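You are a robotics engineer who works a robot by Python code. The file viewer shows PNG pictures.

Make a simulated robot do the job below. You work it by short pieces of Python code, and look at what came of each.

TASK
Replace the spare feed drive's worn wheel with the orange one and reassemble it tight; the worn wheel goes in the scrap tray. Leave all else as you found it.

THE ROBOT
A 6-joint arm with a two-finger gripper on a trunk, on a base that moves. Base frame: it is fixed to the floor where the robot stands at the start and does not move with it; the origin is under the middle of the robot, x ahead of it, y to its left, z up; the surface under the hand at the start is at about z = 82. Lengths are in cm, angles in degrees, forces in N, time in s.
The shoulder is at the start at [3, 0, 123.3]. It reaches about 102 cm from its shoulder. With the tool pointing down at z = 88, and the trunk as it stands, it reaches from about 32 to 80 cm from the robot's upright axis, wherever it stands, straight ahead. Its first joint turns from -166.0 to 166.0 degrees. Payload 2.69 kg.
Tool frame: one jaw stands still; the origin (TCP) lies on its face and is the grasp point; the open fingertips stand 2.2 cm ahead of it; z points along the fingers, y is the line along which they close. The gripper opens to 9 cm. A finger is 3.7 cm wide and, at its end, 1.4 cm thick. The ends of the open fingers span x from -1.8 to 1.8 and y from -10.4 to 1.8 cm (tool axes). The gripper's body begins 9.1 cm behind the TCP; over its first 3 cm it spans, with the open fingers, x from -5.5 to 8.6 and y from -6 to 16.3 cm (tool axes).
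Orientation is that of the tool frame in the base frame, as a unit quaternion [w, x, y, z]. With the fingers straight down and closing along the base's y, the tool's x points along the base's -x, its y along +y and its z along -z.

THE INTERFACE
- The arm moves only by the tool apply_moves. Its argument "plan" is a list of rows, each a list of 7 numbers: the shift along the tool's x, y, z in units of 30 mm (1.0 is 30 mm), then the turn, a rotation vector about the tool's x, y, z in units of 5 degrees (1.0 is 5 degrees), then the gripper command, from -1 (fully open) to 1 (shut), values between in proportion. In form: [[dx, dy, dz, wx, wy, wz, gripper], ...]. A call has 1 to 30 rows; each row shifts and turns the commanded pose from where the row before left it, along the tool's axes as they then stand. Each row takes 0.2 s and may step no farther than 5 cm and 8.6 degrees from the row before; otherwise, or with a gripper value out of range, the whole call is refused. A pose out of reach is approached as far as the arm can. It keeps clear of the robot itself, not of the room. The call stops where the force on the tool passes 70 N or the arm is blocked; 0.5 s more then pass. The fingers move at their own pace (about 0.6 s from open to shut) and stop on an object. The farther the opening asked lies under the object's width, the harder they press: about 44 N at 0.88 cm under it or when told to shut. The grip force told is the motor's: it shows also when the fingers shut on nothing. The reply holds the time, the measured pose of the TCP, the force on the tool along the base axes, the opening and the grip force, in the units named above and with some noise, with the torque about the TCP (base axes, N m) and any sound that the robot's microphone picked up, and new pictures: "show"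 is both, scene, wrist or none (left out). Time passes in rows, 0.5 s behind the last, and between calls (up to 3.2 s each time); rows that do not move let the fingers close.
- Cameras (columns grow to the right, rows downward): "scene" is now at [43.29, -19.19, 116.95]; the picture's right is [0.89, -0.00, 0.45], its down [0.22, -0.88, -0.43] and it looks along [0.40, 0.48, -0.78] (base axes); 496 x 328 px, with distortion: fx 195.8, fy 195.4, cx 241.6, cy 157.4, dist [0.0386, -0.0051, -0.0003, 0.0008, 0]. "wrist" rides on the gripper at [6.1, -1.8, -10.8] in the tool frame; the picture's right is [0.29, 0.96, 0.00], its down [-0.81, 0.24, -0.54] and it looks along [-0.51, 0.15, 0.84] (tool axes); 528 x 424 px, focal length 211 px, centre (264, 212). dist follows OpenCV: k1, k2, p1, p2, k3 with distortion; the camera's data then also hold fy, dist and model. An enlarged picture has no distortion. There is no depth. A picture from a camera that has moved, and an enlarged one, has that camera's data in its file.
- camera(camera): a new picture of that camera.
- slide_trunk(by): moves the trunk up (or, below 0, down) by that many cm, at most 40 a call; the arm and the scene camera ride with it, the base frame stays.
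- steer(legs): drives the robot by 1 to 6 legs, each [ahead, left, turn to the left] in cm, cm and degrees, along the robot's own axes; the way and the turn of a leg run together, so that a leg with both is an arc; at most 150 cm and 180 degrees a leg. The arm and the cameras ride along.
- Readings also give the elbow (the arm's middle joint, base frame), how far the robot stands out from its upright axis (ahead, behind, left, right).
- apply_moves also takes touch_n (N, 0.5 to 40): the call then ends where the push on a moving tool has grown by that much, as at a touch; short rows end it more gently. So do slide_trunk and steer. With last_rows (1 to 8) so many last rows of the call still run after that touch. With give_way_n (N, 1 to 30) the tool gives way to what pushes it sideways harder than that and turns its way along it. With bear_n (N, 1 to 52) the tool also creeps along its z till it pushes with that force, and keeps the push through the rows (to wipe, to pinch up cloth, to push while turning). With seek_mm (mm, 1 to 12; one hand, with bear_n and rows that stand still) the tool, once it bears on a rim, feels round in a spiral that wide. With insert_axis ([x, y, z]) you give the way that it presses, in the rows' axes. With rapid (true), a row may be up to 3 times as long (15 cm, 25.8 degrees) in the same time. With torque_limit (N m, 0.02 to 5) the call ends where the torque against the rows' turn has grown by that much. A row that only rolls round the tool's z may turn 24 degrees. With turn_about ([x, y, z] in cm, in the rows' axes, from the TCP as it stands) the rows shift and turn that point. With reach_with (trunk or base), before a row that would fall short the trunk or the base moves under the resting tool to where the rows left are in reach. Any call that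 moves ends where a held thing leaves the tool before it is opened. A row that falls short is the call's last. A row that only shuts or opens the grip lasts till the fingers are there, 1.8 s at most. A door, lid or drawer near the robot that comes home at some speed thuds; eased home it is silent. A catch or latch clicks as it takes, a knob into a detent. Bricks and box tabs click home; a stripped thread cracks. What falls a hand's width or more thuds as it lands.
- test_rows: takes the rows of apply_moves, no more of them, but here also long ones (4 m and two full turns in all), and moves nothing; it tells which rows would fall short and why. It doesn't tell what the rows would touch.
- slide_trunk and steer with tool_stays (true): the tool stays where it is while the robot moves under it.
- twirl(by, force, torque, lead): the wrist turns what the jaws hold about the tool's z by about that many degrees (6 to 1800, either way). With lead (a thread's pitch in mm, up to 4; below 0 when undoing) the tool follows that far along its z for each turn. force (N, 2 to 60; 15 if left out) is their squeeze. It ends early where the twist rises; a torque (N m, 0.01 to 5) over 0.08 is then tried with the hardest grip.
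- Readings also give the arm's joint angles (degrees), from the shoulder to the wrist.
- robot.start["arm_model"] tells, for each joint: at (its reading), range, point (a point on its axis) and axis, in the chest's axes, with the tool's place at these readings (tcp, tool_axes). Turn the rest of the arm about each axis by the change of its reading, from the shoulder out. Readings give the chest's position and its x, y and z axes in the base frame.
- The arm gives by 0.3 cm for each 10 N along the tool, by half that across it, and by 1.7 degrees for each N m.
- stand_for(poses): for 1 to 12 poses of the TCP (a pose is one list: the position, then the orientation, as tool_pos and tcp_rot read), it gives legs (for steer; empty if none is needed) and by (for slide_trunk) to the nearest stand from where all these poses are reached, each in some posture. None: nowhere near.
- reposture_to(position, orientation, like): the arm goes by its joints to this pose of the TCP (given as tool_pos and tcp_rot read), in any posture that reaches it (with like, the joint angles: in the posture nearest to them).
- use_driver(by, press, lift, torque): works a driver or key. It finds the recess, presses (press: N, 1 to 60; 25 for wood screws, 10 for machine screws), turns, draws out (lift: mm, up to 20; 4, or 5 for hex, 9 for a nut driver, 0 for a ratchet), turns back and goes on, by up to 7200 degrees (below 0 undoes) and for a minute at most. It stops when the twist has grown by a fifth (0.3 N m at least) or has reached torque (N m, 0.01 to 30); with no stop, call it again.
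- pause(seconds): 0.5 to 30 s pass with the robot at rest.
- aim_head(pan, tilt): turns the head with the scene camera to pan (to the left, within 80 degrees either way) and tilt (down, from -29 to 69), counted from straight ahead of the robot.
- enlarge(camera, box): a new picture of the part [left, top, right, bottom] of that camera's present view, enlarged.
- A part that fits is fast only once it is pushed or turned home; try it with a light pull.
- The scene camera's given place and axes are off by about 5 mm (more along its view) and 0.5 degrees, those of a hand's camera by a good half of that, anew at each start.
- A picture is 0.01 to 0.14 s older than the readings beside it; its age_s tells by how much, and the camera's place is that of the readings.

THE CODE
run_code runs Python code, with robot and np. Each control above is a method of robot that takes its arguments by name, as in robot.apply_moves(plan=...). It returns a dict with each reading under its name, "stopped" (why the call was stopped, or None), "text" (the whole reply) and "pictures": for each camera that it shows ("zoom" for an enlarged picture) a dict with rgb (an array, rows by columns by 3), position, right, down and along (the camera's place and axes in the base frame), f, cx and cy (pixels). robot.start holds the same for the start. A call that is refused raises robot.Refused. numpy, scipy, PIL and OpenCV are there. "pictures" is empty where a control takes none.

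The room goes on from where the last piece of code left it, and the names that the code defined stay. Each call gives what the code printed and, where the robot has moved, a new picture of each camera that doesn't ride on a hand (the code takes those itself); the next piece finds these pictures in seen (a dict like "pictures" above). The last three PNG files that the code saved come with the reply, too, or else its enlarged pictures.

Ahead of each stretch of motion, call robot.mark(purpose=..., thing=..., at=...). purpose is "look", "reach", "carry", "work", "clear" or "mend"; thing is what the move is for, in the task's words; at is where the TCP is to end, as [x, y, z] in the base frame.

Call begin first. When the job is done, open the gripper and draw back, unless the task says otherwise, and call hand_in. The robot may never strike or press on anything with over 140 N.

Request:
begin()

```text
The code runs in /workdir/runs/start0.
t: 0.0
tool_pos: [40.03, -34.78, 106.91]
tcp_rot: [-0.001, -0.001, 1.0, 0.0]
wrist_force: [0.5, 0.3, -1.0]
wrist_torque: [0.01, -0.06, -0.04]
opening: 8.99
finger_force: 0.1
joint angles: [43.2, 29.2, 0.0, 110.3, 0.0, 40.5, -43.3]
elbow: [20.08, -15.8, 156.87]
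trunk travel left (down, up): [-30.1, 23.9]
robot x, y, heading: [-0.27, -0.01, -0.0]
stands out: [47.3, 27.0, 27.0, 45.6]
chest position: [0.3, -0.21, 123.26]
chest axes: [[1.0, 0.0, -0.0023], [0.0, 1.0, 0.0018], [0.0023, -0.0018, 1.0]]
head pan, tilt: [-26.8, -28.6]
at 0 s; pictures: scene
```

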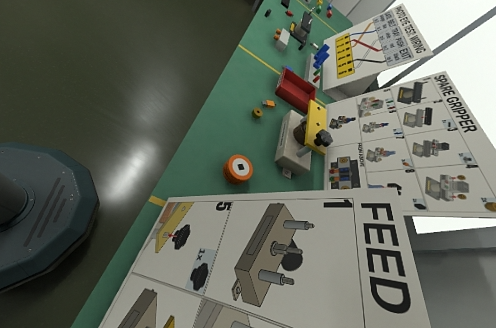

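```python
print(robot.start.keys())
for k,v in robot.start.items():
    if k not in ('pictures',): print(k, v)
from PIL import Image
r=robot.camera(camera='wrist')
print(r['text'])
p=r['pictures']['wrist']
print({k:v for k,v in p.items() if k!='rgb'})
Image.fromarray(p['rgb']).resize((1056,848)).save('w.png')
r=robot.camera(camera='scene')
p=r['pictures']['scene']
print({k:v for k,v in p.items() if k!='rgb'})
Image.fromarray(p['rgb']).resize((992,656)).save('s.png')
```

```text
dict_keys(['stopped', 'text', 't', 'tool_pos', 'tcp_rot', 'wrist_force', 'wrist_torque', 'opening', 'finger_force', 'joint angles', 'elbow', 'trunk travel left (down, up)', 'robot x, y, heading', 'stands out', 'chest position', 'chest axes', 'head pan, tilt', 'pictures', 'arm_model'])
stopped None
text t: 0.0
tool_pos: [40.03, -34.78, 106.91]
tcp_rot: [-0.001, -0.001, 1.0, 0.0]
wrist_force: [0.5, 0.3, -1.0]
wrist_torque: [0.01, -0.06, -0.04]
opening: 8.99
finger_force: 0.1
joint angles: [43.2, 29.2, 0.0, 110.3, 0.0, 40.5, -43.3]
elbow: [20.08, -15.8, 156.87]
trunk travel left (down, up): [-30.1, 23.9]
robot x, y, heading: [-0.27, -0.01, -0.0]
stands out: [47.3, 27.0, 27.0, 45.6]
chest position: [0.3, -0.21, 123.26]
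chest axes: [[1.0, 0.0, -0.0023], [0.0, 1.0, 0.0018], [0.0023, -0.0018, 1.0]]
head pan, tilt: [-26.8, -28.6]
t 0.0
tool_pos [40.03, -34.78, 106.91]
tcp_rot [-0.001, -0.001, 1.0, 0.0]
wrist_force [0.5, 0.3, -1.0]
wrist_torque [0.01, -0.06, -0.04]
opening 8.99
finger_force 0.1
joint angles [43.2, 29.2, 0.0, 110.3, 0.0, 40.5, -43.3]
elbow [20.08, -15.8, 156.87]
trunk travel left (down, up) [-30.1, 23.9]
robot x, y, heading [-0.27, -0.01, -0.0]
stands out [47.3, 27.0, 27.0, 45.6]
chest position [0.3, -0.21, 123.26]
chest axes [[1.0, 0.0, -0.0023], [0.0, 1.0, 0.0018], [0.0023, -0.0018, 1.0]]
head pan, tilt [-26.8, -28.6]
arm_model {'at': [43.24, 29.16, 0.0, 110.26, 0.02, 40.5, -43.26], 'range': [[-164.0, 164.0], [-84.0, 118.0], [0.0, 0.0], [2.0, 147.0], [-164.0, 164.0], [-115.0, 115.0], [-172.0, 172.0]], 'point': [[2.76, 0.19, -17.24], [2.72, 0.22, 0.07], [7.01, -3.82, 10.72], [19.55, -15.62, 33.64], [27.43, -23.03, 27.14], [39.54, -34.41, 7.86], [39.56, -34.43, 0.86]], 'axis': [[0.0023, -0.0018, -1.0], [0.6851, 0.7284, 0.0003], [0.0, 0.0, 0.0], [0.6851, 0.7284, 0.0003], [0.4757, -0.4471, -0.7575], [0.6853, 0.7283, 0.0005], [0.0036, -0.0027, -1.0]], 'slides': [False, False, False, False, False, False, False], 'tcp': [39.62, -34.48, -15.94], 'tool_axes': [[-1.0, 0.0, -0.0036], [0.0001, 1.0, -0.0027], [0.0036, -0.0027, -1.0]]}
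taken
{'position': array([ 33.93, -36.78, 117.39]), 'right': array([-0.2877,  0.9577,  0.002 ]), 'down': array([0.8086, 0.2418, 0.5364]), 'along': array([ 0.5132,  0.1558, -0.8441]), 'f': 210.6, 'cx': 264.0, 'cy': 212.0, 'age_s': 0.045}
{'position': array([ 43.29, -19.19, 116.95]), 'right': array([ 8.927e-01, -5.000e-04,  4.506e-01]), 'down': array([ 0.216 , -0.8772, -0.4288]), 'along': array([ 0.3955,  0.4801, -0.783 ]), 'f': 195.8, 'cx': 241.6, 'cy': 157.4, 'fy': 195.4, 'dist': array([ 0.0386, -0.0051, -0.0003,  0.0008,  0.    ]), 'model': 'radial', 'age_s': 0.031}
at 0 s; pictures: w.png, s.png
```

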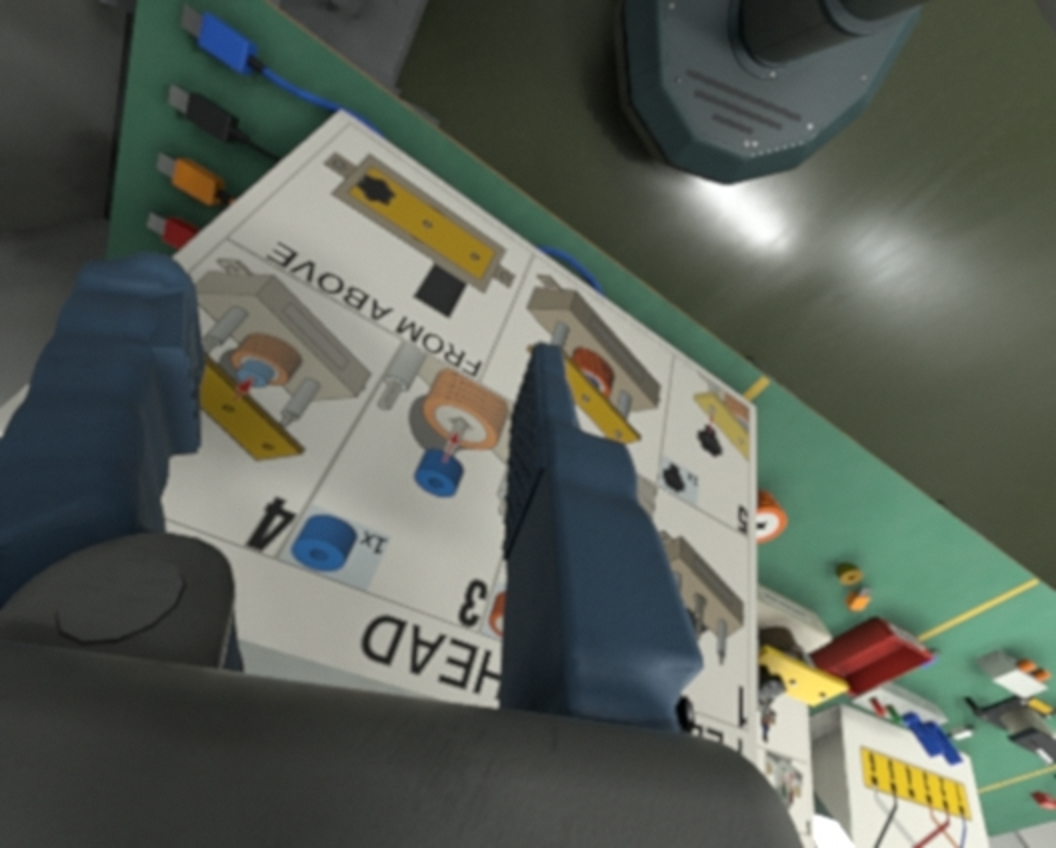

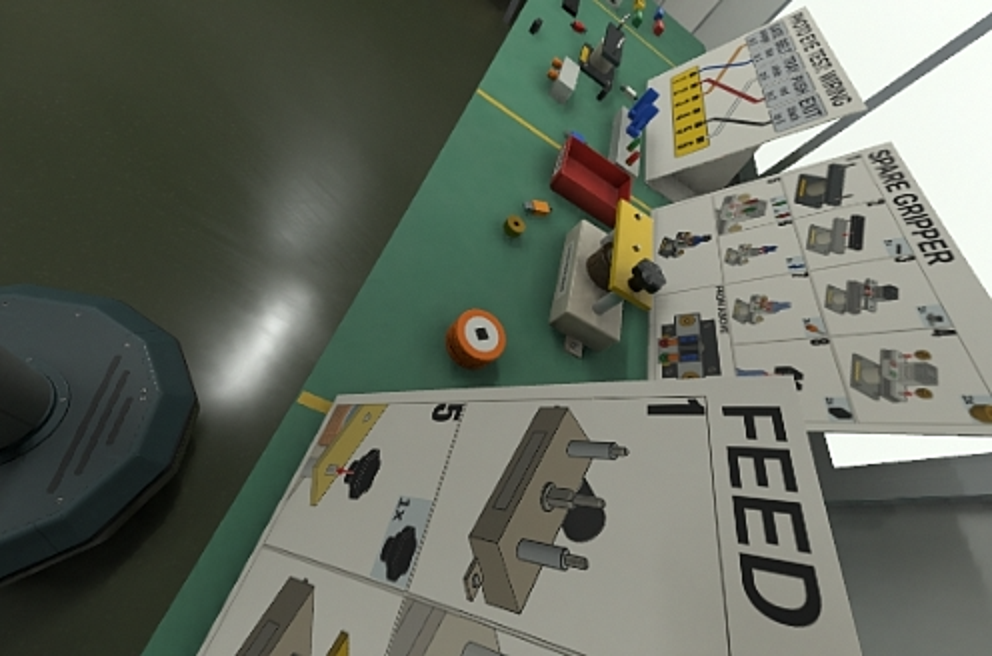

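```python
def zoom(cam, box, name=None):
    r=robot.enlarge(camera=cam, box=box)
    p=r['pictures']['zoom']
    if name: Image.fromarray(p['rgb']).save(name)
    return p
z1=zoom('scene',[255,85,345,185],'z1.png')
print({k:v for k,v in z1.items() if k!='rgb'}, z1['rgb'].shape)
z2=zoom('scene',[210,60,330,195],'z2.png')
z3=zoom('wrist',[60,40,400,360],'z3.png')
```

```text
{'position': array([ 43.29, -19.19, 116.95]), 'right': array([ 8.927e-01, -5.000e-04,  4.506e-01]), 'down': array([ 0.216 , -0.8772, -0.4288]), 'along': array([ 0.3955,  0.4801, -0.783 ]), 'f': 636.5, 'cx': 60.1, 'cy': 234.3, 'age_s': 0.031} (324, 496, 3)
at 0 s; pictures: z1.png, z2.png, z3.png
```

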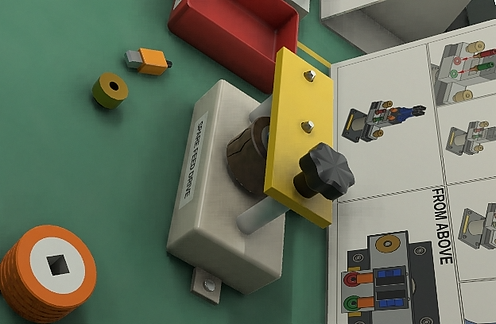

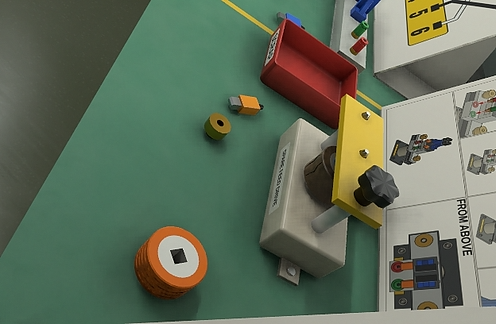

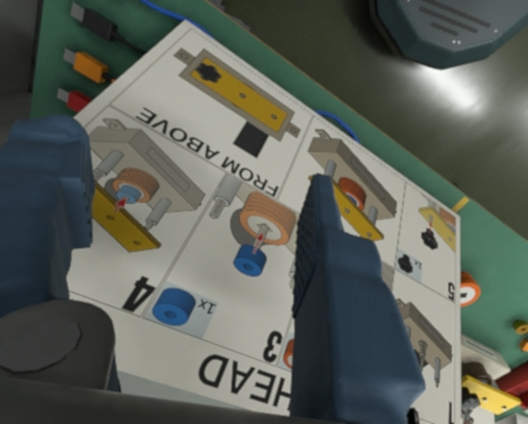

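```python
def zoom(cam, box, name=None, rot=0, sc=2):
    r=robot.enlarge(camera=cam, box=box)
    p=r['pictures']['zoom']
    if name:
        im=Image.fromarray(p['rgb'])
        im=im.resize((im.width*sc,im.height*sc),Image.BICUBIC)
        if rot: im=im.rotate(rot,expand=True)
        im.save(name)
    return p
z1=zoom('scene',[110,185,360,328],'z1.png',rot=90)
z2=zoom('scene',[280,110,340,160],'z2.png',rot=90)
z3=zoom('wrist',[80,110,280,310],'z3.png',rot=200)
```

```text
at 0 s; pictures: z1.png, z2.png, z3.png
```

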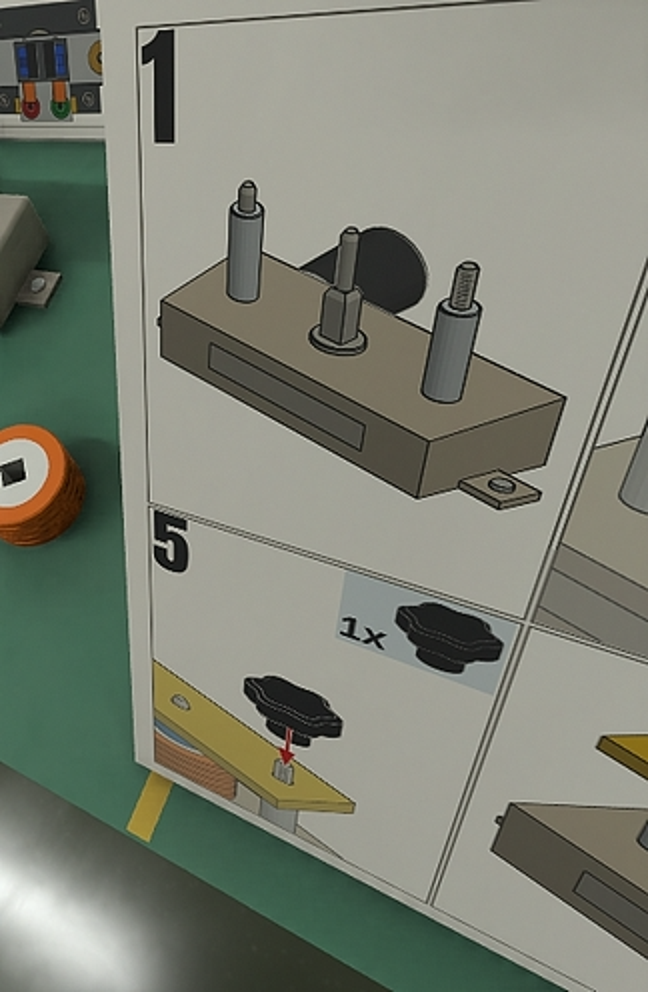

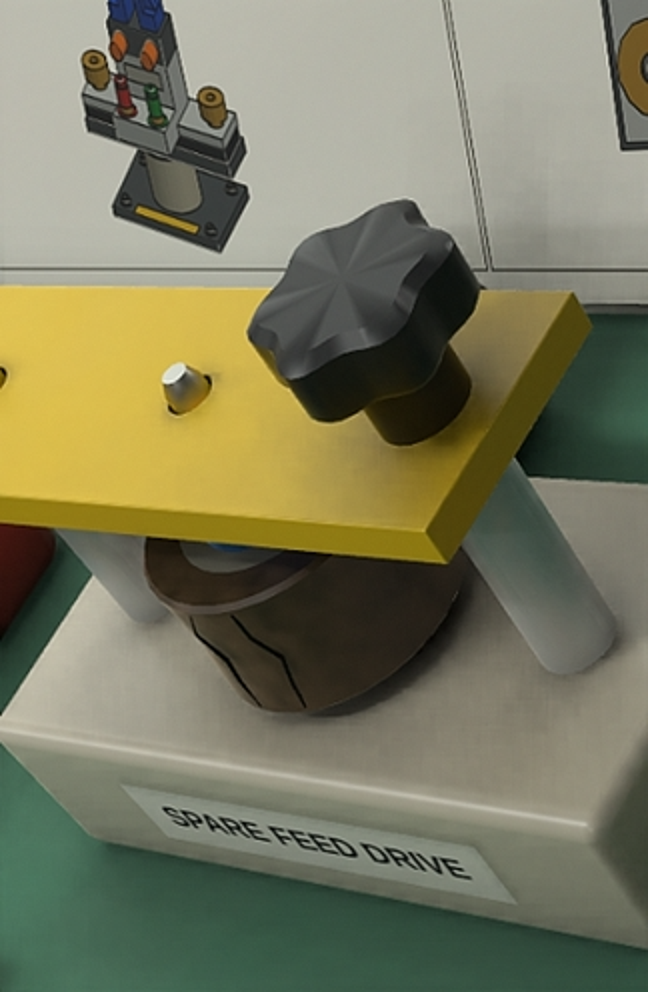

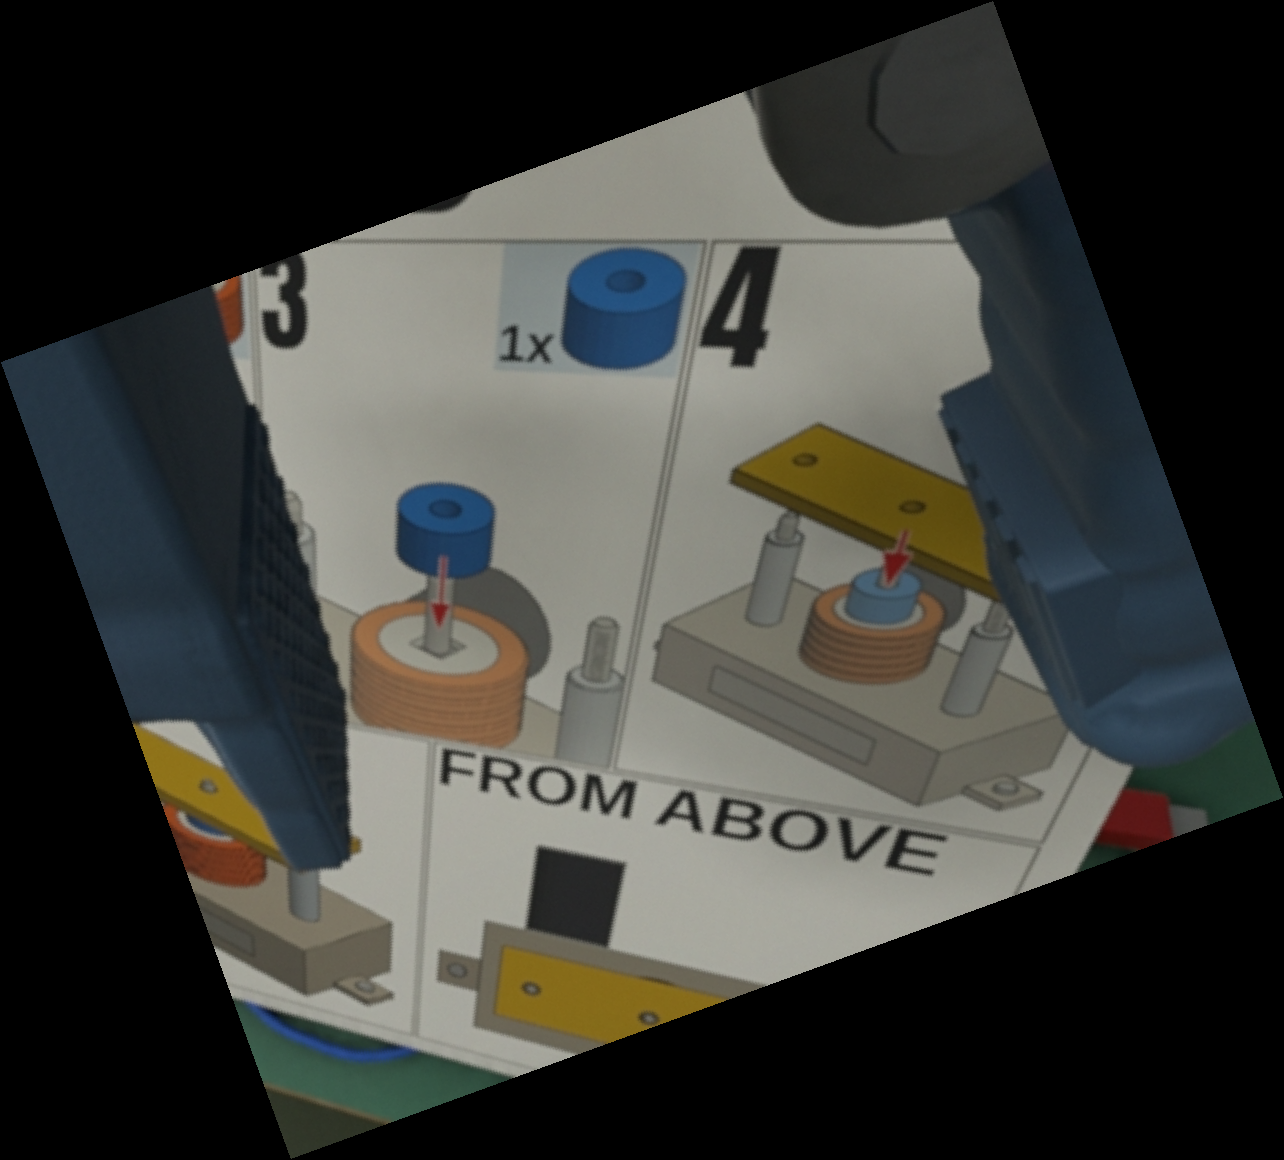

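```python
import cv2
from scipy.spatial.transform import Rotation as Rot
def ray(p,u,v):
    if 'dist' in p and p.get('dist') is not None:
        K=np.array([[p['f'],0,p['cx']],[0,p.get('fy',p['f']),p['cy']],[0,0,1]])
        x,y=cv2.undistortPoints(np.array([[[u,v]]],float),K,np.array(p['dist'],float))[0,0]
    else:
        x=(u-p['cx'])/p['f']; y=(v-p['cy'])/p.get('fy',p['f'])
    d=x*np.array(p['right'])+y*np.array(p['down'])+np.array(p['along'])
    return np.array(p['position'],float), d/np.linalg.norm(d)
def onz(p,u,v,z):
    o,d=ray(p,u,v); return o+d*(z-o[2])/d[2]
def proj(p,X):
    X=np.atleast_2d(np.array(X,float))-p['position']
    x=X@p['right']; y=X@p['down']; z=X@p['along']
    x=x/z;y=y/z
    if 'dist' in p and p.get('dist') is not None:
        k1,k2,p1,p2,k3=p['dist']; r2=x*x+y*y; s=1+k1*r2+k2*r2*r2+k3*r2**3
        x,y=x*s+2*p1*x*y+p2*(r2+2*x*x), y*s+p1*(r2+2*y*y)+2*p2*x*y
    return np.stack([x*p['f']+p['cx'], y*p.get('fy',p['f'])+p['cy']],-1)
def tri(obs):
    A=np.zeros((3,3));b=np.zeros(3);R=[]
    for p,u,v in obs:
        o,d=ray(p,u,v);M=np.eye(3)-np.outer(d,d);A+=M;b+=M@o;R.append((o,M))
    X=np.linalg.solve(A,b)
    return X,[round(float(np.linalg.norm(M@(X-o))),3) for o,M in R]
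np.set_printoptions(precision=2,suppress=True)
S0=robot.camera(camera='scene')['pictures']['scene']; W0=robot.camera(camera='wrist')['pictures']['wrist']
zA=zoom('scene',[270,62,325,115],'z1.png')
zB=zoom('scene',[218,150,260,188],'z2.png')
zC=zoom('wrist',[370,235,480,365],'z3.png')
for z in (zA,zB,zC): print(z['f'],z['cx'],z['cy'],z['rgb'].shape)
```

```text
1207.6 -93.3 583.7 (324, 496, 3)
1668.3 270.2 62.8 (324, 496, 3)
686.8 -261.1 -75.0 (424, 528, 3)
at 0 s; pictures: z1.png, z2.png, z3.png
```

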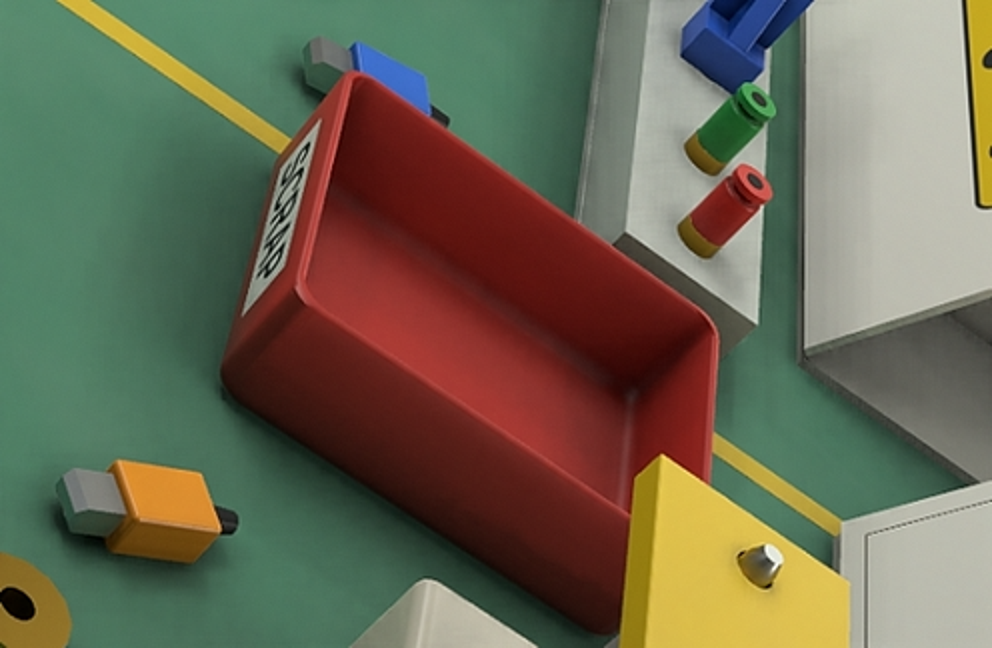

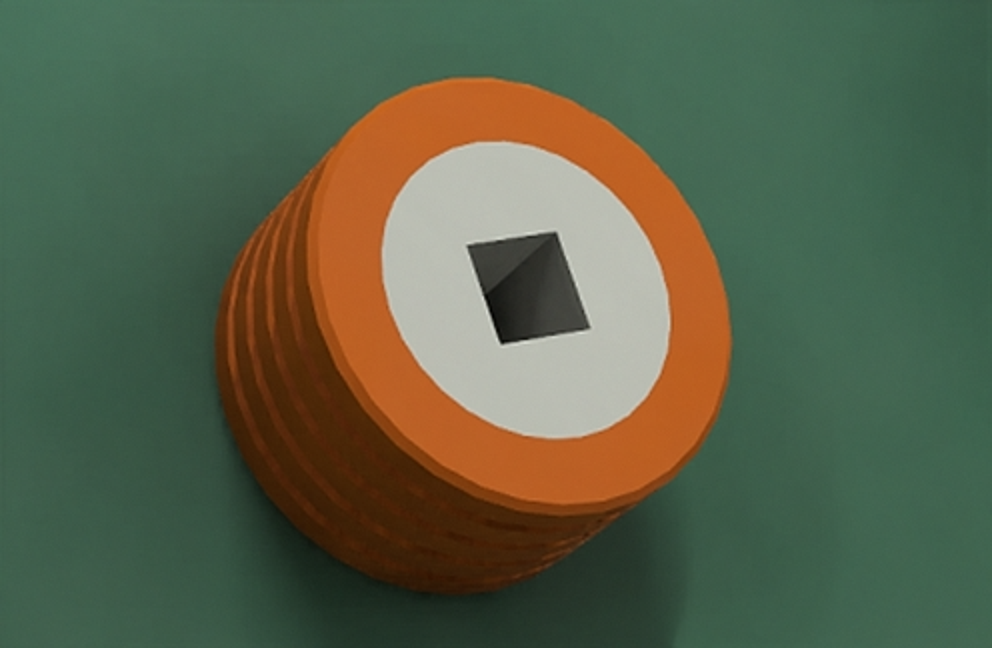

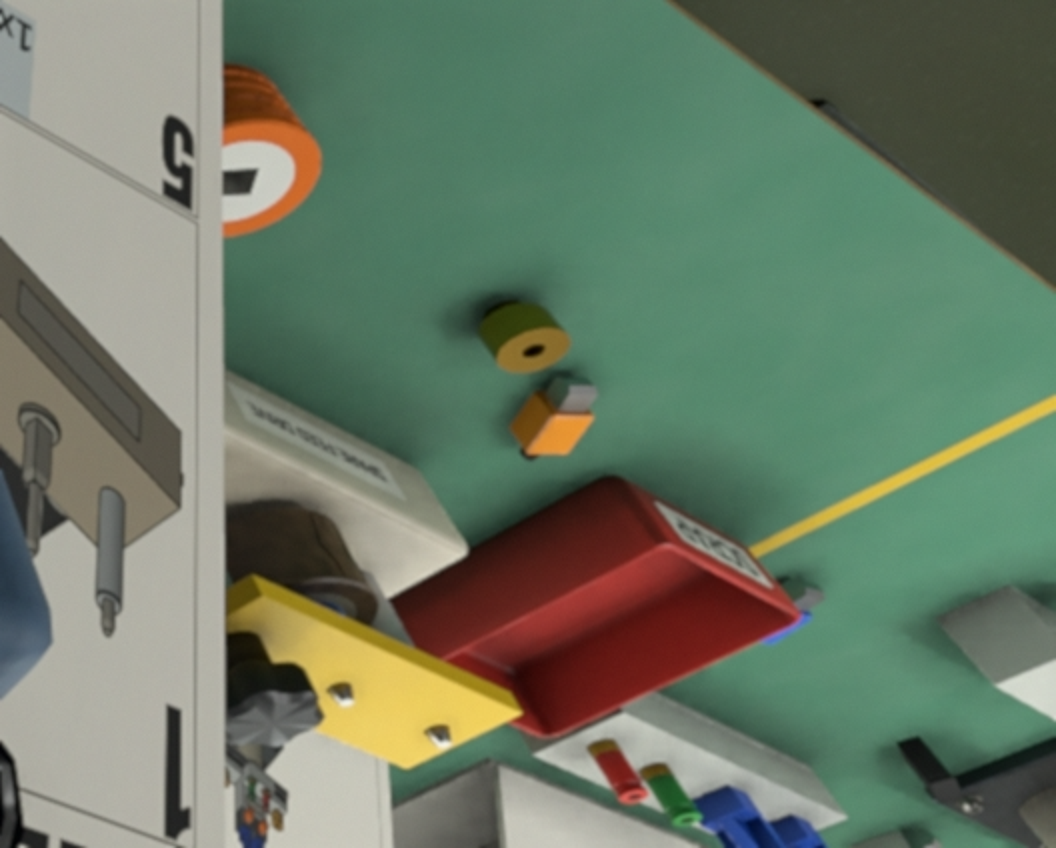

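```python
zD=zoom('scene',[270,95,340,185],'z1.png',sc=3)
zE=zoom('scene',[298,95,340,160],'z2.png',sc=3)
for z in (zD,zE): print(z['f'],z['cx'],z['cy'],z['rgb'].shape)
def px(u,v,sc=2): return ((u+.5)/sc-.5,(v+.5)/sc-.5)
print('pin tip',tri([(zA,*px(769,556)),(zC,*px(441,742))]))
print('plate corner',tri([(zA,*px(661,455)),(zC,*px(523,713))]))
print('tray corner near top',tri([(zA,*px(299,293)),(zC,*px(662,546))]))
print('tray corner near bottom',tri([(zA,*px(223,385)),(zC,*px(612,477))]))
print('tray corner far-left top',tri([(zA,*px(355,72)),(zC,*px(800,617))]))
print('tray corner far-right top',tri([(zA,*px(716,325)),(zC,*px(540,738))]))
print('red pin',tri([(zA,*px(754,182)),(zC,*px(632,796))]))
print('hole corner',tri([(zB,*px(467,245)),(zC,*px(258,169))]))
print('hole corner',tri([(zB,*px(556,231)),(zC,*px(249,193))]))
```

```text
706.9 21.2 224.4 (324, 496, 3)
982.3 -136.7 311.0 (324, 496, 3)
pin tip (array([83.84, 21.89, 87.91]), [0.036, 0.036])
plate corner (array([81.39, 24.49, 87.48]), [0.02, 0.02])
tray corner near top (array([77.58, 35.25, 80.2 ]), [0.338, 0.338])
tray corner near bottom (array([76.66, 33.79, 77.52]), [0.278, 0.278])
tray corner far-left top (array([82.09, 48.71, 79.17]), [0.286, 0.286])
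tray corner far-right top (array([98.12, 46.53, 78.09]), [0.167, 0.167])
red pin (array([100.12,  53.4 ,  79.49]), [0.091, 0.091])
hole corner (array([59.71, -0.23, 82.68]), [0.178, 0.178])
hole corner (array([61.1 ,  0.44, 82.39]), [0.14, 0.14])
at 0 s; pictures: z1.png, z2.png
```

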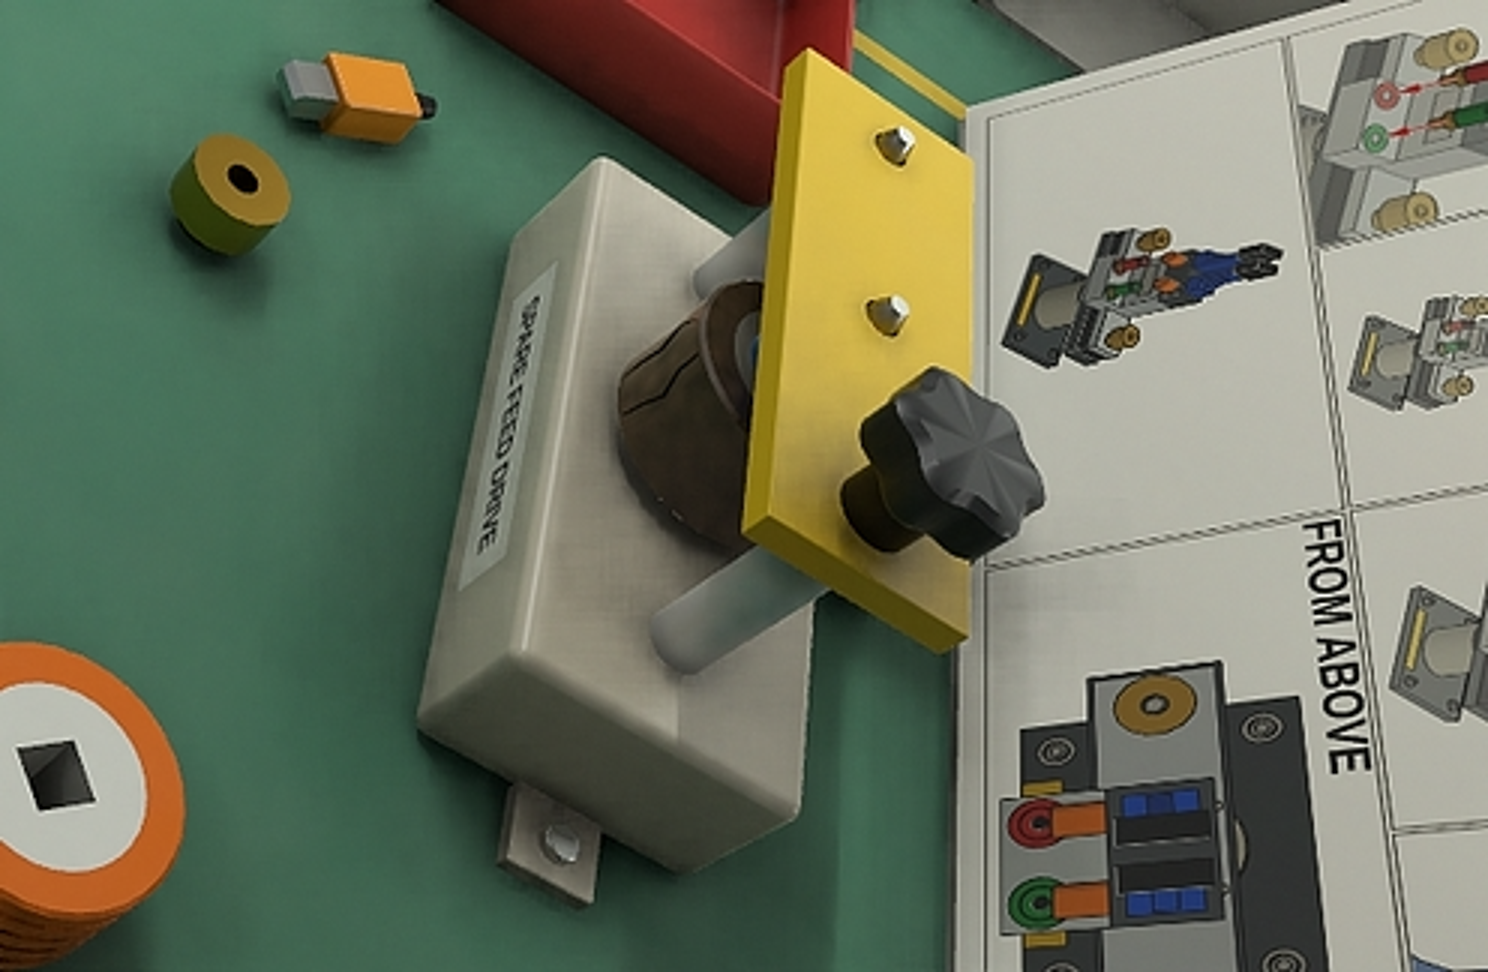

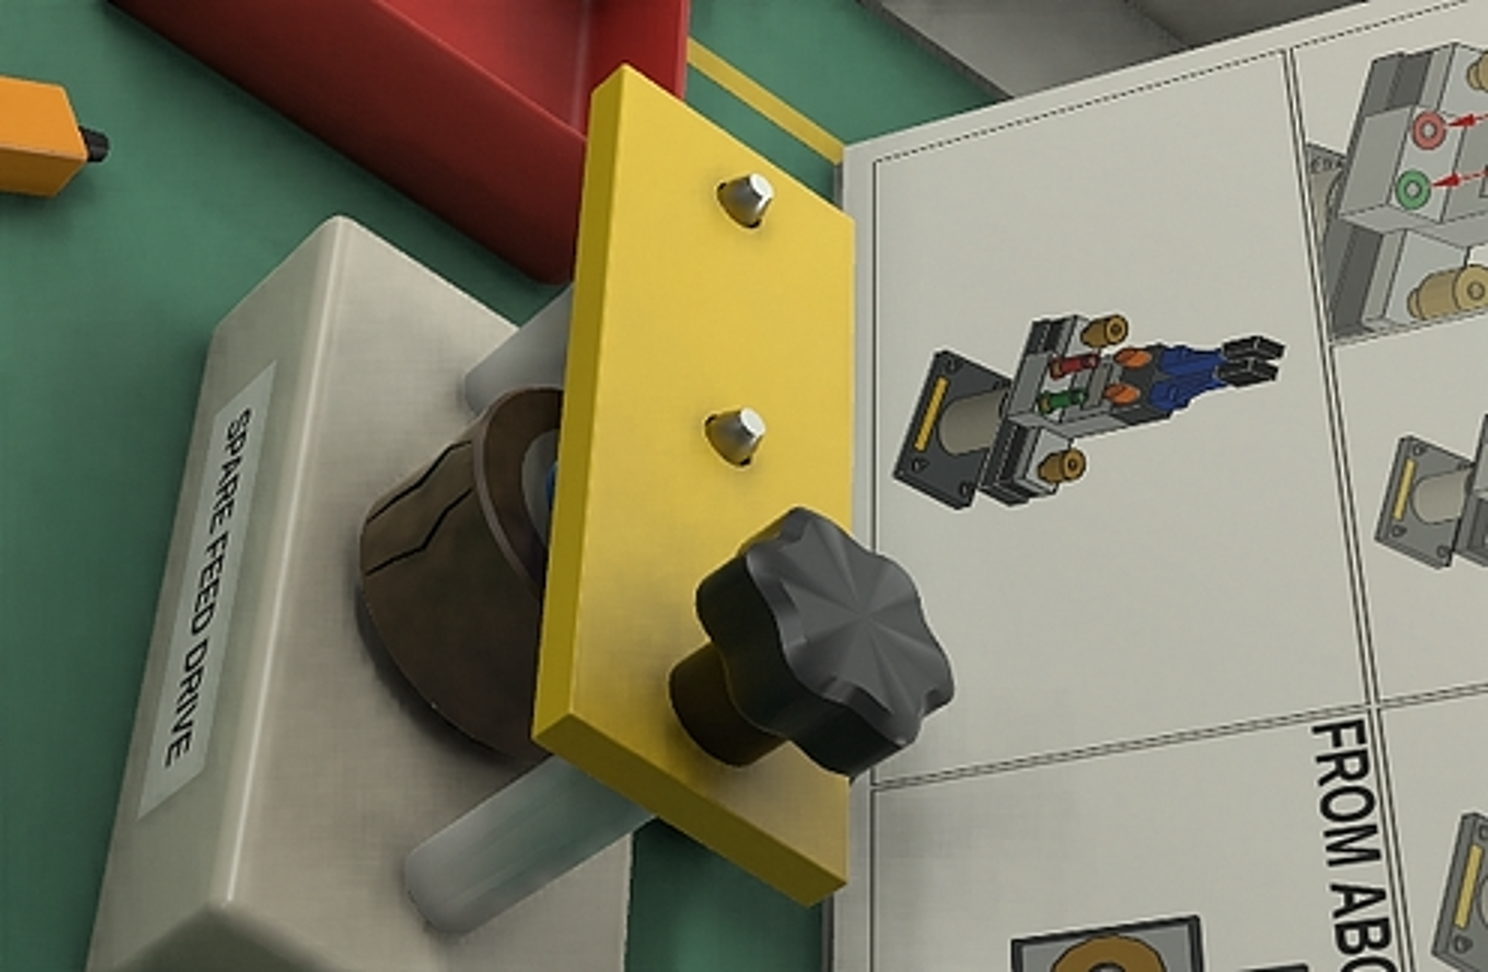

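```python
P=lambda p,u,v,z,sc=3: onz(p,*px(u,v,sc),z)
print('base near-right bottom',P(zD,418,730,82),'base far right bottom',P(zD,680,875,82),'near-left bottom',P(zD,510,245,82))
def height(p,xy,u,v,sc=3):
    o,d=ray(p,*px(u,v,sc)); t=np.dot(np.array(xy[:2])-o[:2],d[:2])/np.dot(d[:2],d[:2]); return o+d*t
print('top corner',height(zD,P(zD,418,730,82),515,650))
for z in (85,85.5,86): print('post foot',z,P(zD,680,640,z))
for z in (90,91,92,93):
    c=[P(zE,625,63,z),P(zE,570,712,z),P(zE,847,882,z),P(zE,855,220,z)]
    print(z,'plate',c,[np.linalg.norm(c[i]-c[(i+1)%4]) for i in range(4)],'holes',P(zE,741,204,z),P(zE,731,440,z),P(zE,722,708,z))
print('tray',P(zA,223,385,82,2),P(zA,605,636,82,2))
for z in (85,86):print('tray top',[P(zA,u,v,z,2) for u,v in((299,293),(355,72),(716,325))])
for z in (84,84.5,85):print('wheel',P(zB,528,288,z,2), np.linalg.norm(P(zB,467,245,z,2)-P(zB,556,231,z,2)))
print('brass',P(zD,243,180,83.7),'orange plug',P(zD,360,100,83))
print('sheet2 bottom',P(zD,965,110,82),P(zD,950,970,82))
print('sheet1 corner', onz(S0,168,197,82), 'tape', onz(S0,150,198,82),onz(S0,239,45,82))
print('sheet1 corner',tri([(S0,168.5,197),(W0,377,202)]))
# orthophoto
def ortho(p,z,x0,x1,y0,y1,res=0.1):
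    xs=np.arange(x1,x0,-res); ys=np.arange(y1,y0,-res)
    Xg,Yg=np.meshgrid(xs,ys,indexing='ij')
    Q=np.stack([Xg.ravel(),Yg.ravel(),np.full(Xg.size,z)],1)
    uv=proj(p,Q).reshape(Xg.shape+(2,)).astype(np.float32)
    uv[((Q-p['position'])@p['along']).reshape(Xg.shape)<0]=-10
    return cv2.remap(p['rgb'],uv[...,0],uv[...,1],cv2.INTER_CUBIC)
def grid(im,x0,x1,y0,y1,res,step):
    im=im.copy()
    for x in np.arange(np.ceil(x0/step)*step,x1,step):
        r=int(round((x1-x)/res)); 
        if r<im.shape[0]: im[r,::4]=255; cv2.putText(im,'%g'%x,(2,r-2),0,0.4,(255,255,0),1)
    for y in np.arange(np.ceil(y0/step)*step,y1,step):
        c=int(round((y1-y)/res)); 
        if c<im.shape[1]: im[::4,c]=255; cv2.putText(im,'%g'%y,(c+2,12),0,0.4,(255,255,0),1)
    return im
Image.fromarray(grid(ortho(S0,82,25,105,-50,50),25,105,-50,50,0.1,10)).save('o.png')
```

```text
base near-right bottom [70.02  3.02 82.  ] base far right bottom [77.34  0.83 82.  ] near-left bottom [74.62 19.01 82.  ]
top corner [69.88  3.17 85.8 ]
post foot 85 [75.52  5.27 85.  ]
post foot 85.5 [75.02  4.89 85.5 ]
post foot 86 [74.52  4.51 86.  ]
90 plate [array([78.18, 20.8 , 90.  ]), array([73.6 ,  5.29, 90.  ]), array([78.96,  3.69, 90.  ]), array([83.57, 19.22, 90.  ])] [np.float64(16.169817852087302), np.float64(5.60092646515095), np.float64(16.195192105594543), np.float64(5.61539674818299)] holes [80.43 18.32 90.  ] [78.67 12.29 90.  ] [76.98  6.36 90.  ]
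91 plate [array([76.89, 19.32, 91.  ]), array([72.47,  4.39, 91.  ]), array([77.64,  2.85, 91.  ]), array([82.07, 17.8 , 91.  ])] [np.float64(15.569824610822474), np.float64(5.393099880173165), np.float64(15.594257333587338), np.float64(5.407033232480457)] holes [79.06 16.93 91.  ] [77.36 11.12 91.  ] [75.73  5.41 91.  ]
92 plate [array([75.59, 17.83, 92.  ]), array([71.35,  3.48, 92.  ]), array([76.32,  2.  , 92.  ]), array([80.58, 16.37, 92.  ])] [np.float64(14.969831369557628), np.float64(5.1852732951954055), np.float64(14.993322561580111), np.float64(5.198669716777953)] holes [77.68 15.54 92.  ] [76.04  9.95 92.  ] [74.48  4.46 92.  ]
93 plate [array([74.3 , 16.35, 93.  ]), array([70.22,  2.57, 93.  ]), array([74.99,  1.15, 93.  ]), array([79.09, 14.95, 93.  ])] [np.float64(14.369838128292793), np.float64(4.977446710217621), np.float64(14.3923877895729), np.float64(4.990306201075421)] holes [76.3  14.14 93.  ] [74.73  8.78 93.  ] [73.23  3.52 93.  ]
tray [72.64 27.87 82.  ] [84.66 24.3  82.  ]
tray top [array([72.82, 28.26, 85.  ]), array([75.9 , 38.36, 85.  ]), array([88.19, 34.81, 85.  ])]
tray top [array([71.9 , 26.78, 86.  ]), array([74.88, 36.56, 86.  ]), array([86.79, 33.12, 86.  ])]
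wheel [59.75 -1.29 84.  ] 1.3093125831285473
wheel [59.51 -1.56 84.5 ] 1.2894444103951894
wheel [59.26 -1.84 85.  ] 1.2695762376618238
brass [64.95 16.09 83.7 ] orange plug [69.22 21.13 83.  ]
sheet2 bottom [95.76 33.   82.  ] [85.91 -0.1  82.  ]
sheet1 corner [46.84 -8.97 82.  ] tape [44.13 -9.5  82.  ] [60.   43.51 82.  ]
sheet1 corner (array([47.32, -8.65, 80.47]), [0.278, 0.278])
at 0 s; pictures: o.png
```

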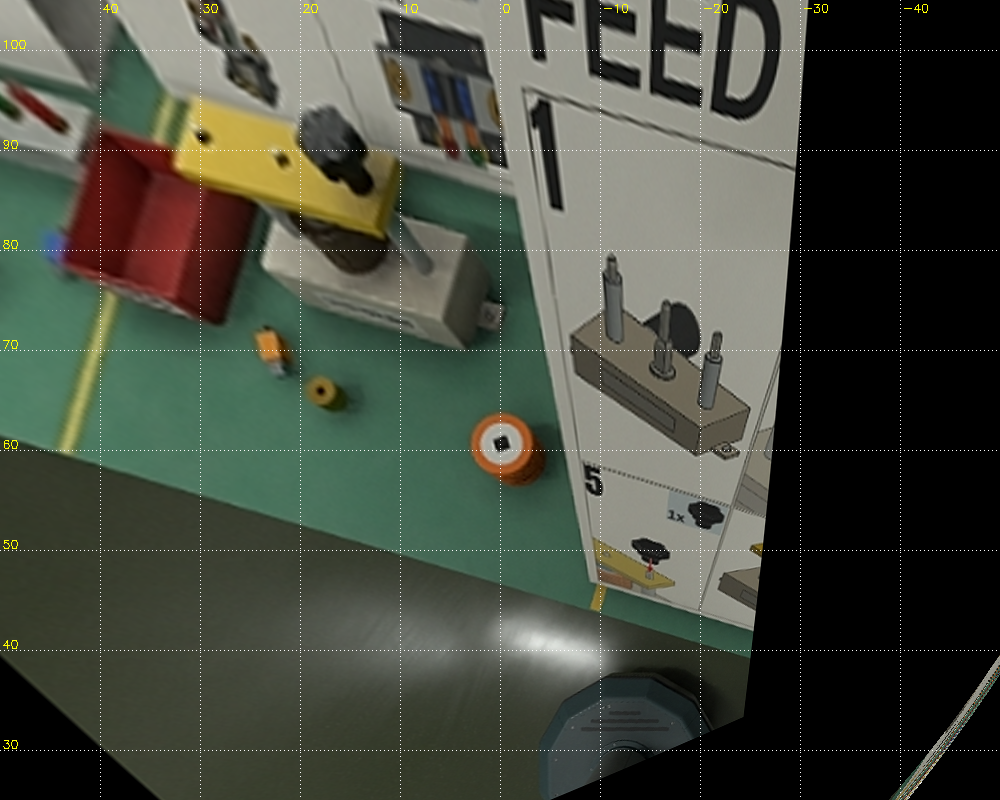

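```python
def q2R(q): return Rot.from_quat([q[1],q[2],q[3],q[0]])
def R2q(R): x,y,z,w=R.as_quat(); return [float(w),float(x),float(y),float(z)]
R0=Rot.from_matrix(np.diag([-1.,1,-1]))
def Rdown(yaw): return Rot.from_euler('z',yaw,degrees=True)*R0
last=robot.start
def row(p0,Ra,p1,Rb,g):
    return [float(v) for v in np.r_[Ra.inv().apply(np.array(p1,float)-p0)/3.0,(Ra.inv()*Rb).as_rotvec(degrees=True)/5.0,g]]
p0=np.array(last['tool_pos']);Ra=q2R(last['tcp_rot'])
for tgt in ([43,-19,107],[43,-19,88],[55,0,105],[73.3,3.6,100],[73.3,3.6,95]):
    r=robot.test_rows(plan=[row(p0,Ra,tgt,Rdown(0),-1)])
    print(tgt,r['text'])
th=np.radians(-16.6); n=np.array([np.cos(th),np.sin(th),0]); e=np.array([-np.sin(th),np.cos(th),0])
def onplane(p,u,v,pt,nn):
    o,d=ray(p,u,v); return o+d*np.dot(pt-o,nn)/np.dot(d,nn)
c=onplane(S0,395,188,np.array([46.84,-8.97,82]),e); print('sheet1 top',c,c@n,c@e)
c=onplane(S0,445,71,np.array([95.76,33,82]),e); print('sheet2 top',c,c@n,c@e)
q=R2q(Rdown(0))
print(robot.stand_for(poses=[[73.3,3.6,103]+q,[80,31,97]+q,[80,31,86]+q,[59.3,-1.8,84.5]+q,[58,20,85]+q])['text'])
```

```text
[43, -19, 107] every row is in reach
[43, -19, 88] every row is in reach
[55, 0, 105] every row is in reach
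[73.3, 3.6, 100] every row is in reach
[73.3, 3.6, 95] every row is in reach
sheet1 top [ 61.82 -13.44 108.55] 63.08401788723582 4.785489636296715
sheet2 top [110.35  28.65 108.46] 97.56246299642696 58.98216302004966
legs: [[22.5, 7.5, 0.0]]
by: 0.0
at 0 s; pictures: scene
```

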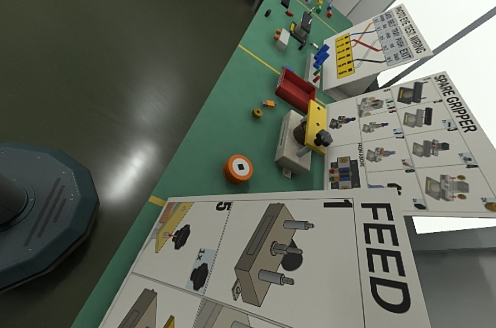

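```python
robot.mark(purpose='look',thing='feed drive assembly sheet',at=[40.0,-34.8,106.9])
r=robot.aim_head(pan=-10,tilt=52); last=r
print(r['text'])
S1=r['pictures']['scene']
print({k:v for k,v in S1.items() if k!='rgb'})
Image.fromarray(S1['rgb']).resize((1488,984),Image.BICUBIC).rotate(180).save('s.png')
```

```text
t: 1.9
tool_pos: [40.04, -34.8, 106.87]
tcp_rot: [-0.001, -0.001, 1.0, 0.0]
wrist_force: [-0.4, 0.8, -0.3]
wrist_torque: [0.01, -0.02, -0.02]
opening: 8.99
finger_force: 0.1
joint angles: [43.2, 29.2, 0.0, 110.2, 0.0, 40.6, -43.3]
elbow: [20.01, -15.93, 156.78]
trunk travel left (down, up): [-30.1, 23.9]
robot x, y, heading: [-0.27, -0.01, -0.0]
stands out: [46.5, 27.0, 27.0, 45.6]
chest position: [0.3, -0.21, 123.26]
chest axes: [[1.0, 0.0, -0.0023], [0.0, 1.0, 0.0018], [0.0023, -0.0018, 1.0]]
head pan, tilt: [-10.0, 52.0]
{'position': array([ 41.49, -31.72, 115.55]), 'right': array([ 0.99, -0.  ,  0.17]), 'down': array([-0.14, -0.62,  0.78]), 'along': array([ 0.11, -0.79, -0.61]), 'f': 195.8, 'cx': 241.6, 'cy': 157.4, 'fy': 195.4, 'dist': array([ 0.04, -0.01, -0.  ,  0.  ,  0.  ]), 'model': 'radial', 'age_s': 0.045}
at 2 s; pictures: scene, s.png
```

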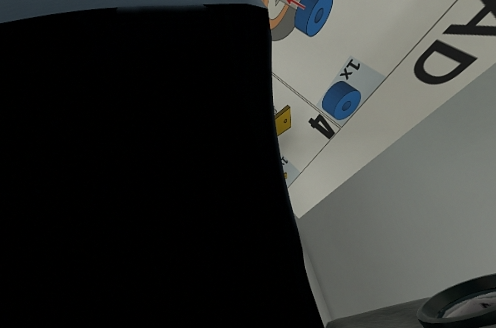

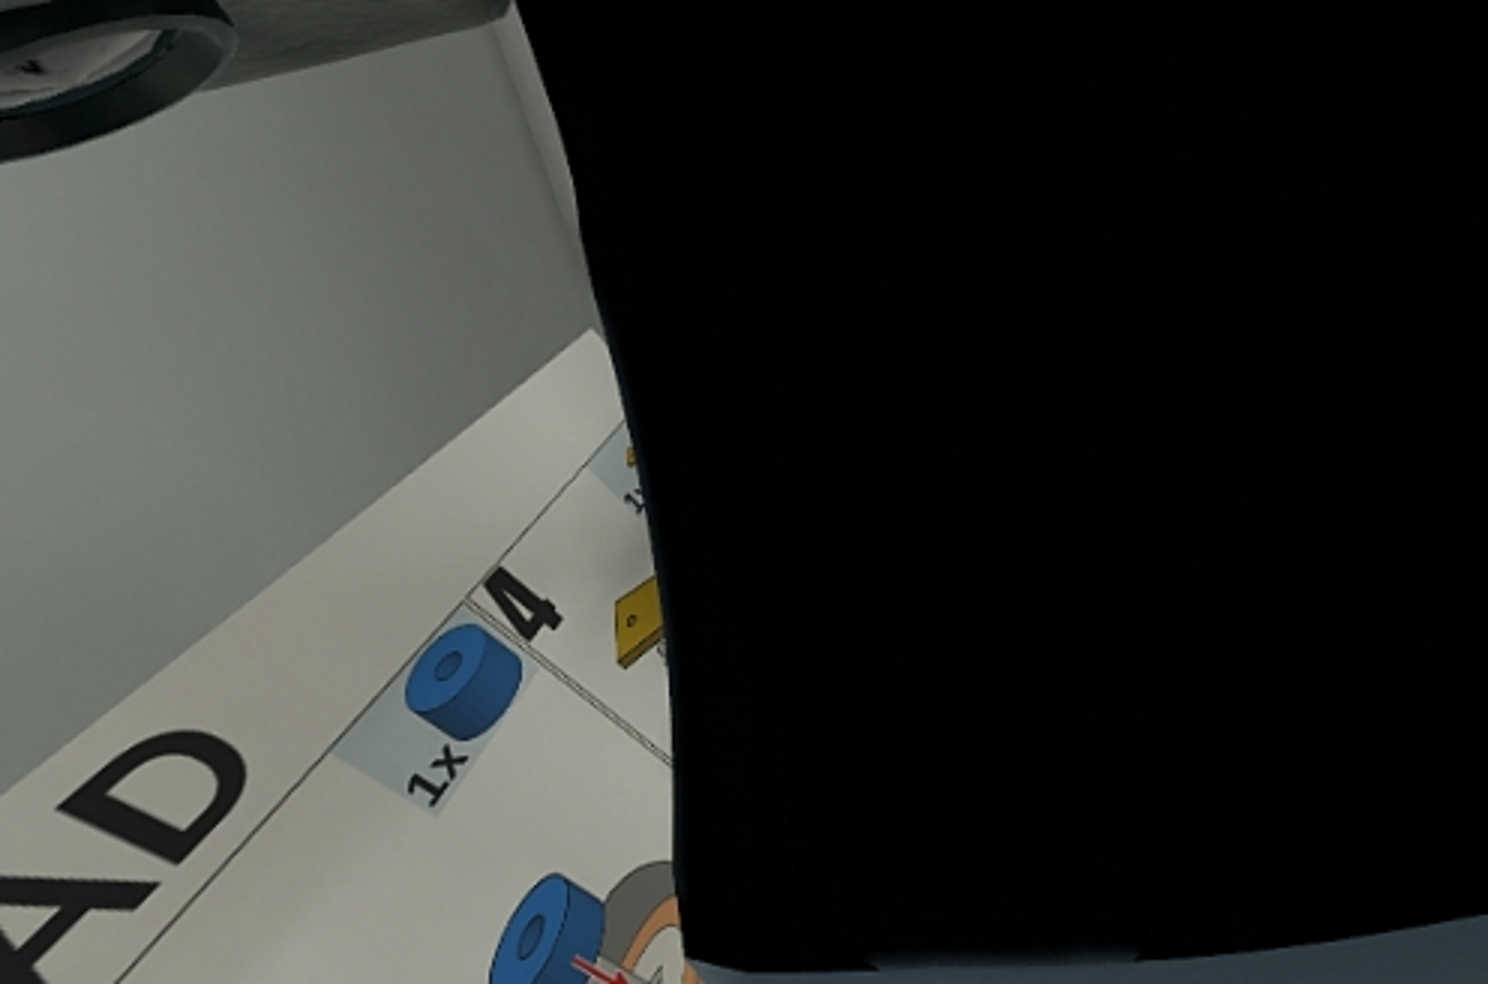

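```python
w=robot.camera(camera='wrist')['pictures']['wrist']
Image.fromarray(w['rgb']).resize((1056,848),Image.BICUBIC).save('w.png')
r=robot.aim_head(pan=-27,tilt=-8); last=r
print(r['text'])
S2=r['pictures']['scene']
np.set_printoptions(precision=4,suppress=True)
print({k:v for k,v in S1.items() if k!='rgb'})
print({k:v for k,v in S2.items() if k!='rgb'})
np.set_printoptions(precision=2,suppress=True)
Image.fromarray(S2['rgb']).resize((1488,984),Image.BICUBIC).rotate(90,expand=True).save('s.png')
```

```text
t: 3.6
tool_pos: [40.04, -34.8, 106.87]
tcp_rot: [-0.001, -0.001, 1.0, 0.0]
wrist_force: [-0.6, -0.4, -0.3]
wrist_torque: [0.01, 0.02, -0.03]
opening: 8.99
finger_force: 0.0
joint angles: [43.2, 29.2, 0.0, 110.2, 0.0, 40.6, -43.3]
elbow: [20.01, -15.93, 156.78]
trunk travel left (down, up): [-30.1, 23.9]
robot x, y, heading: [-0.27, -0.01, -0.0]
stands out: [47.9, 27.0, 27.0, 45.6]
chest position: [0.3, -0.21, 123.26]
chest axes: [[1.0, 0.0, -0.0023], [0.0, 1.0, 0.0018], [0.0023, -0.0018, 1.0]]
head pan, tilt: [-27.0, -7.9]
{'position': array([ 41.49, -31.72, 115.55]), 'right': array([ 0.9851, -0.0004,  0.1722]), 'down': array([-0.1358, -0.6169,  0.7753]), 'along': array([ 0.1059, -0.7871, -0.6077]), 'f': 195.8, 'cx': 241.6, 'cy': 157.4, 'fy': 195.4, 'dist': array([ 0.0386, -0.0051, -0.0003,  0.0008,  0.    ]), 'model': 'radial', 'age_s': 0.045}
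{'position': array([ 44.2 , -22.13, 115.22]), 'right': array([ 0.8918, -0.0009,  0.4525]), 'down': array([ 0.0621, -0.9903, -0.1244]), 'along': array([ 0.4482,  0.1391, -0.883 ]), 'f': 195.8, 'cx': 241.6, 'cy': 157.4, 'fy': 195.4, 'dist': array([ 0.0386, -0.0051, -0.0003,  0.0008,  0.    ]), 'model': 'radial', 'age_s': 0.05}
at 4 s; pictures: scene, w.png, s.png
```

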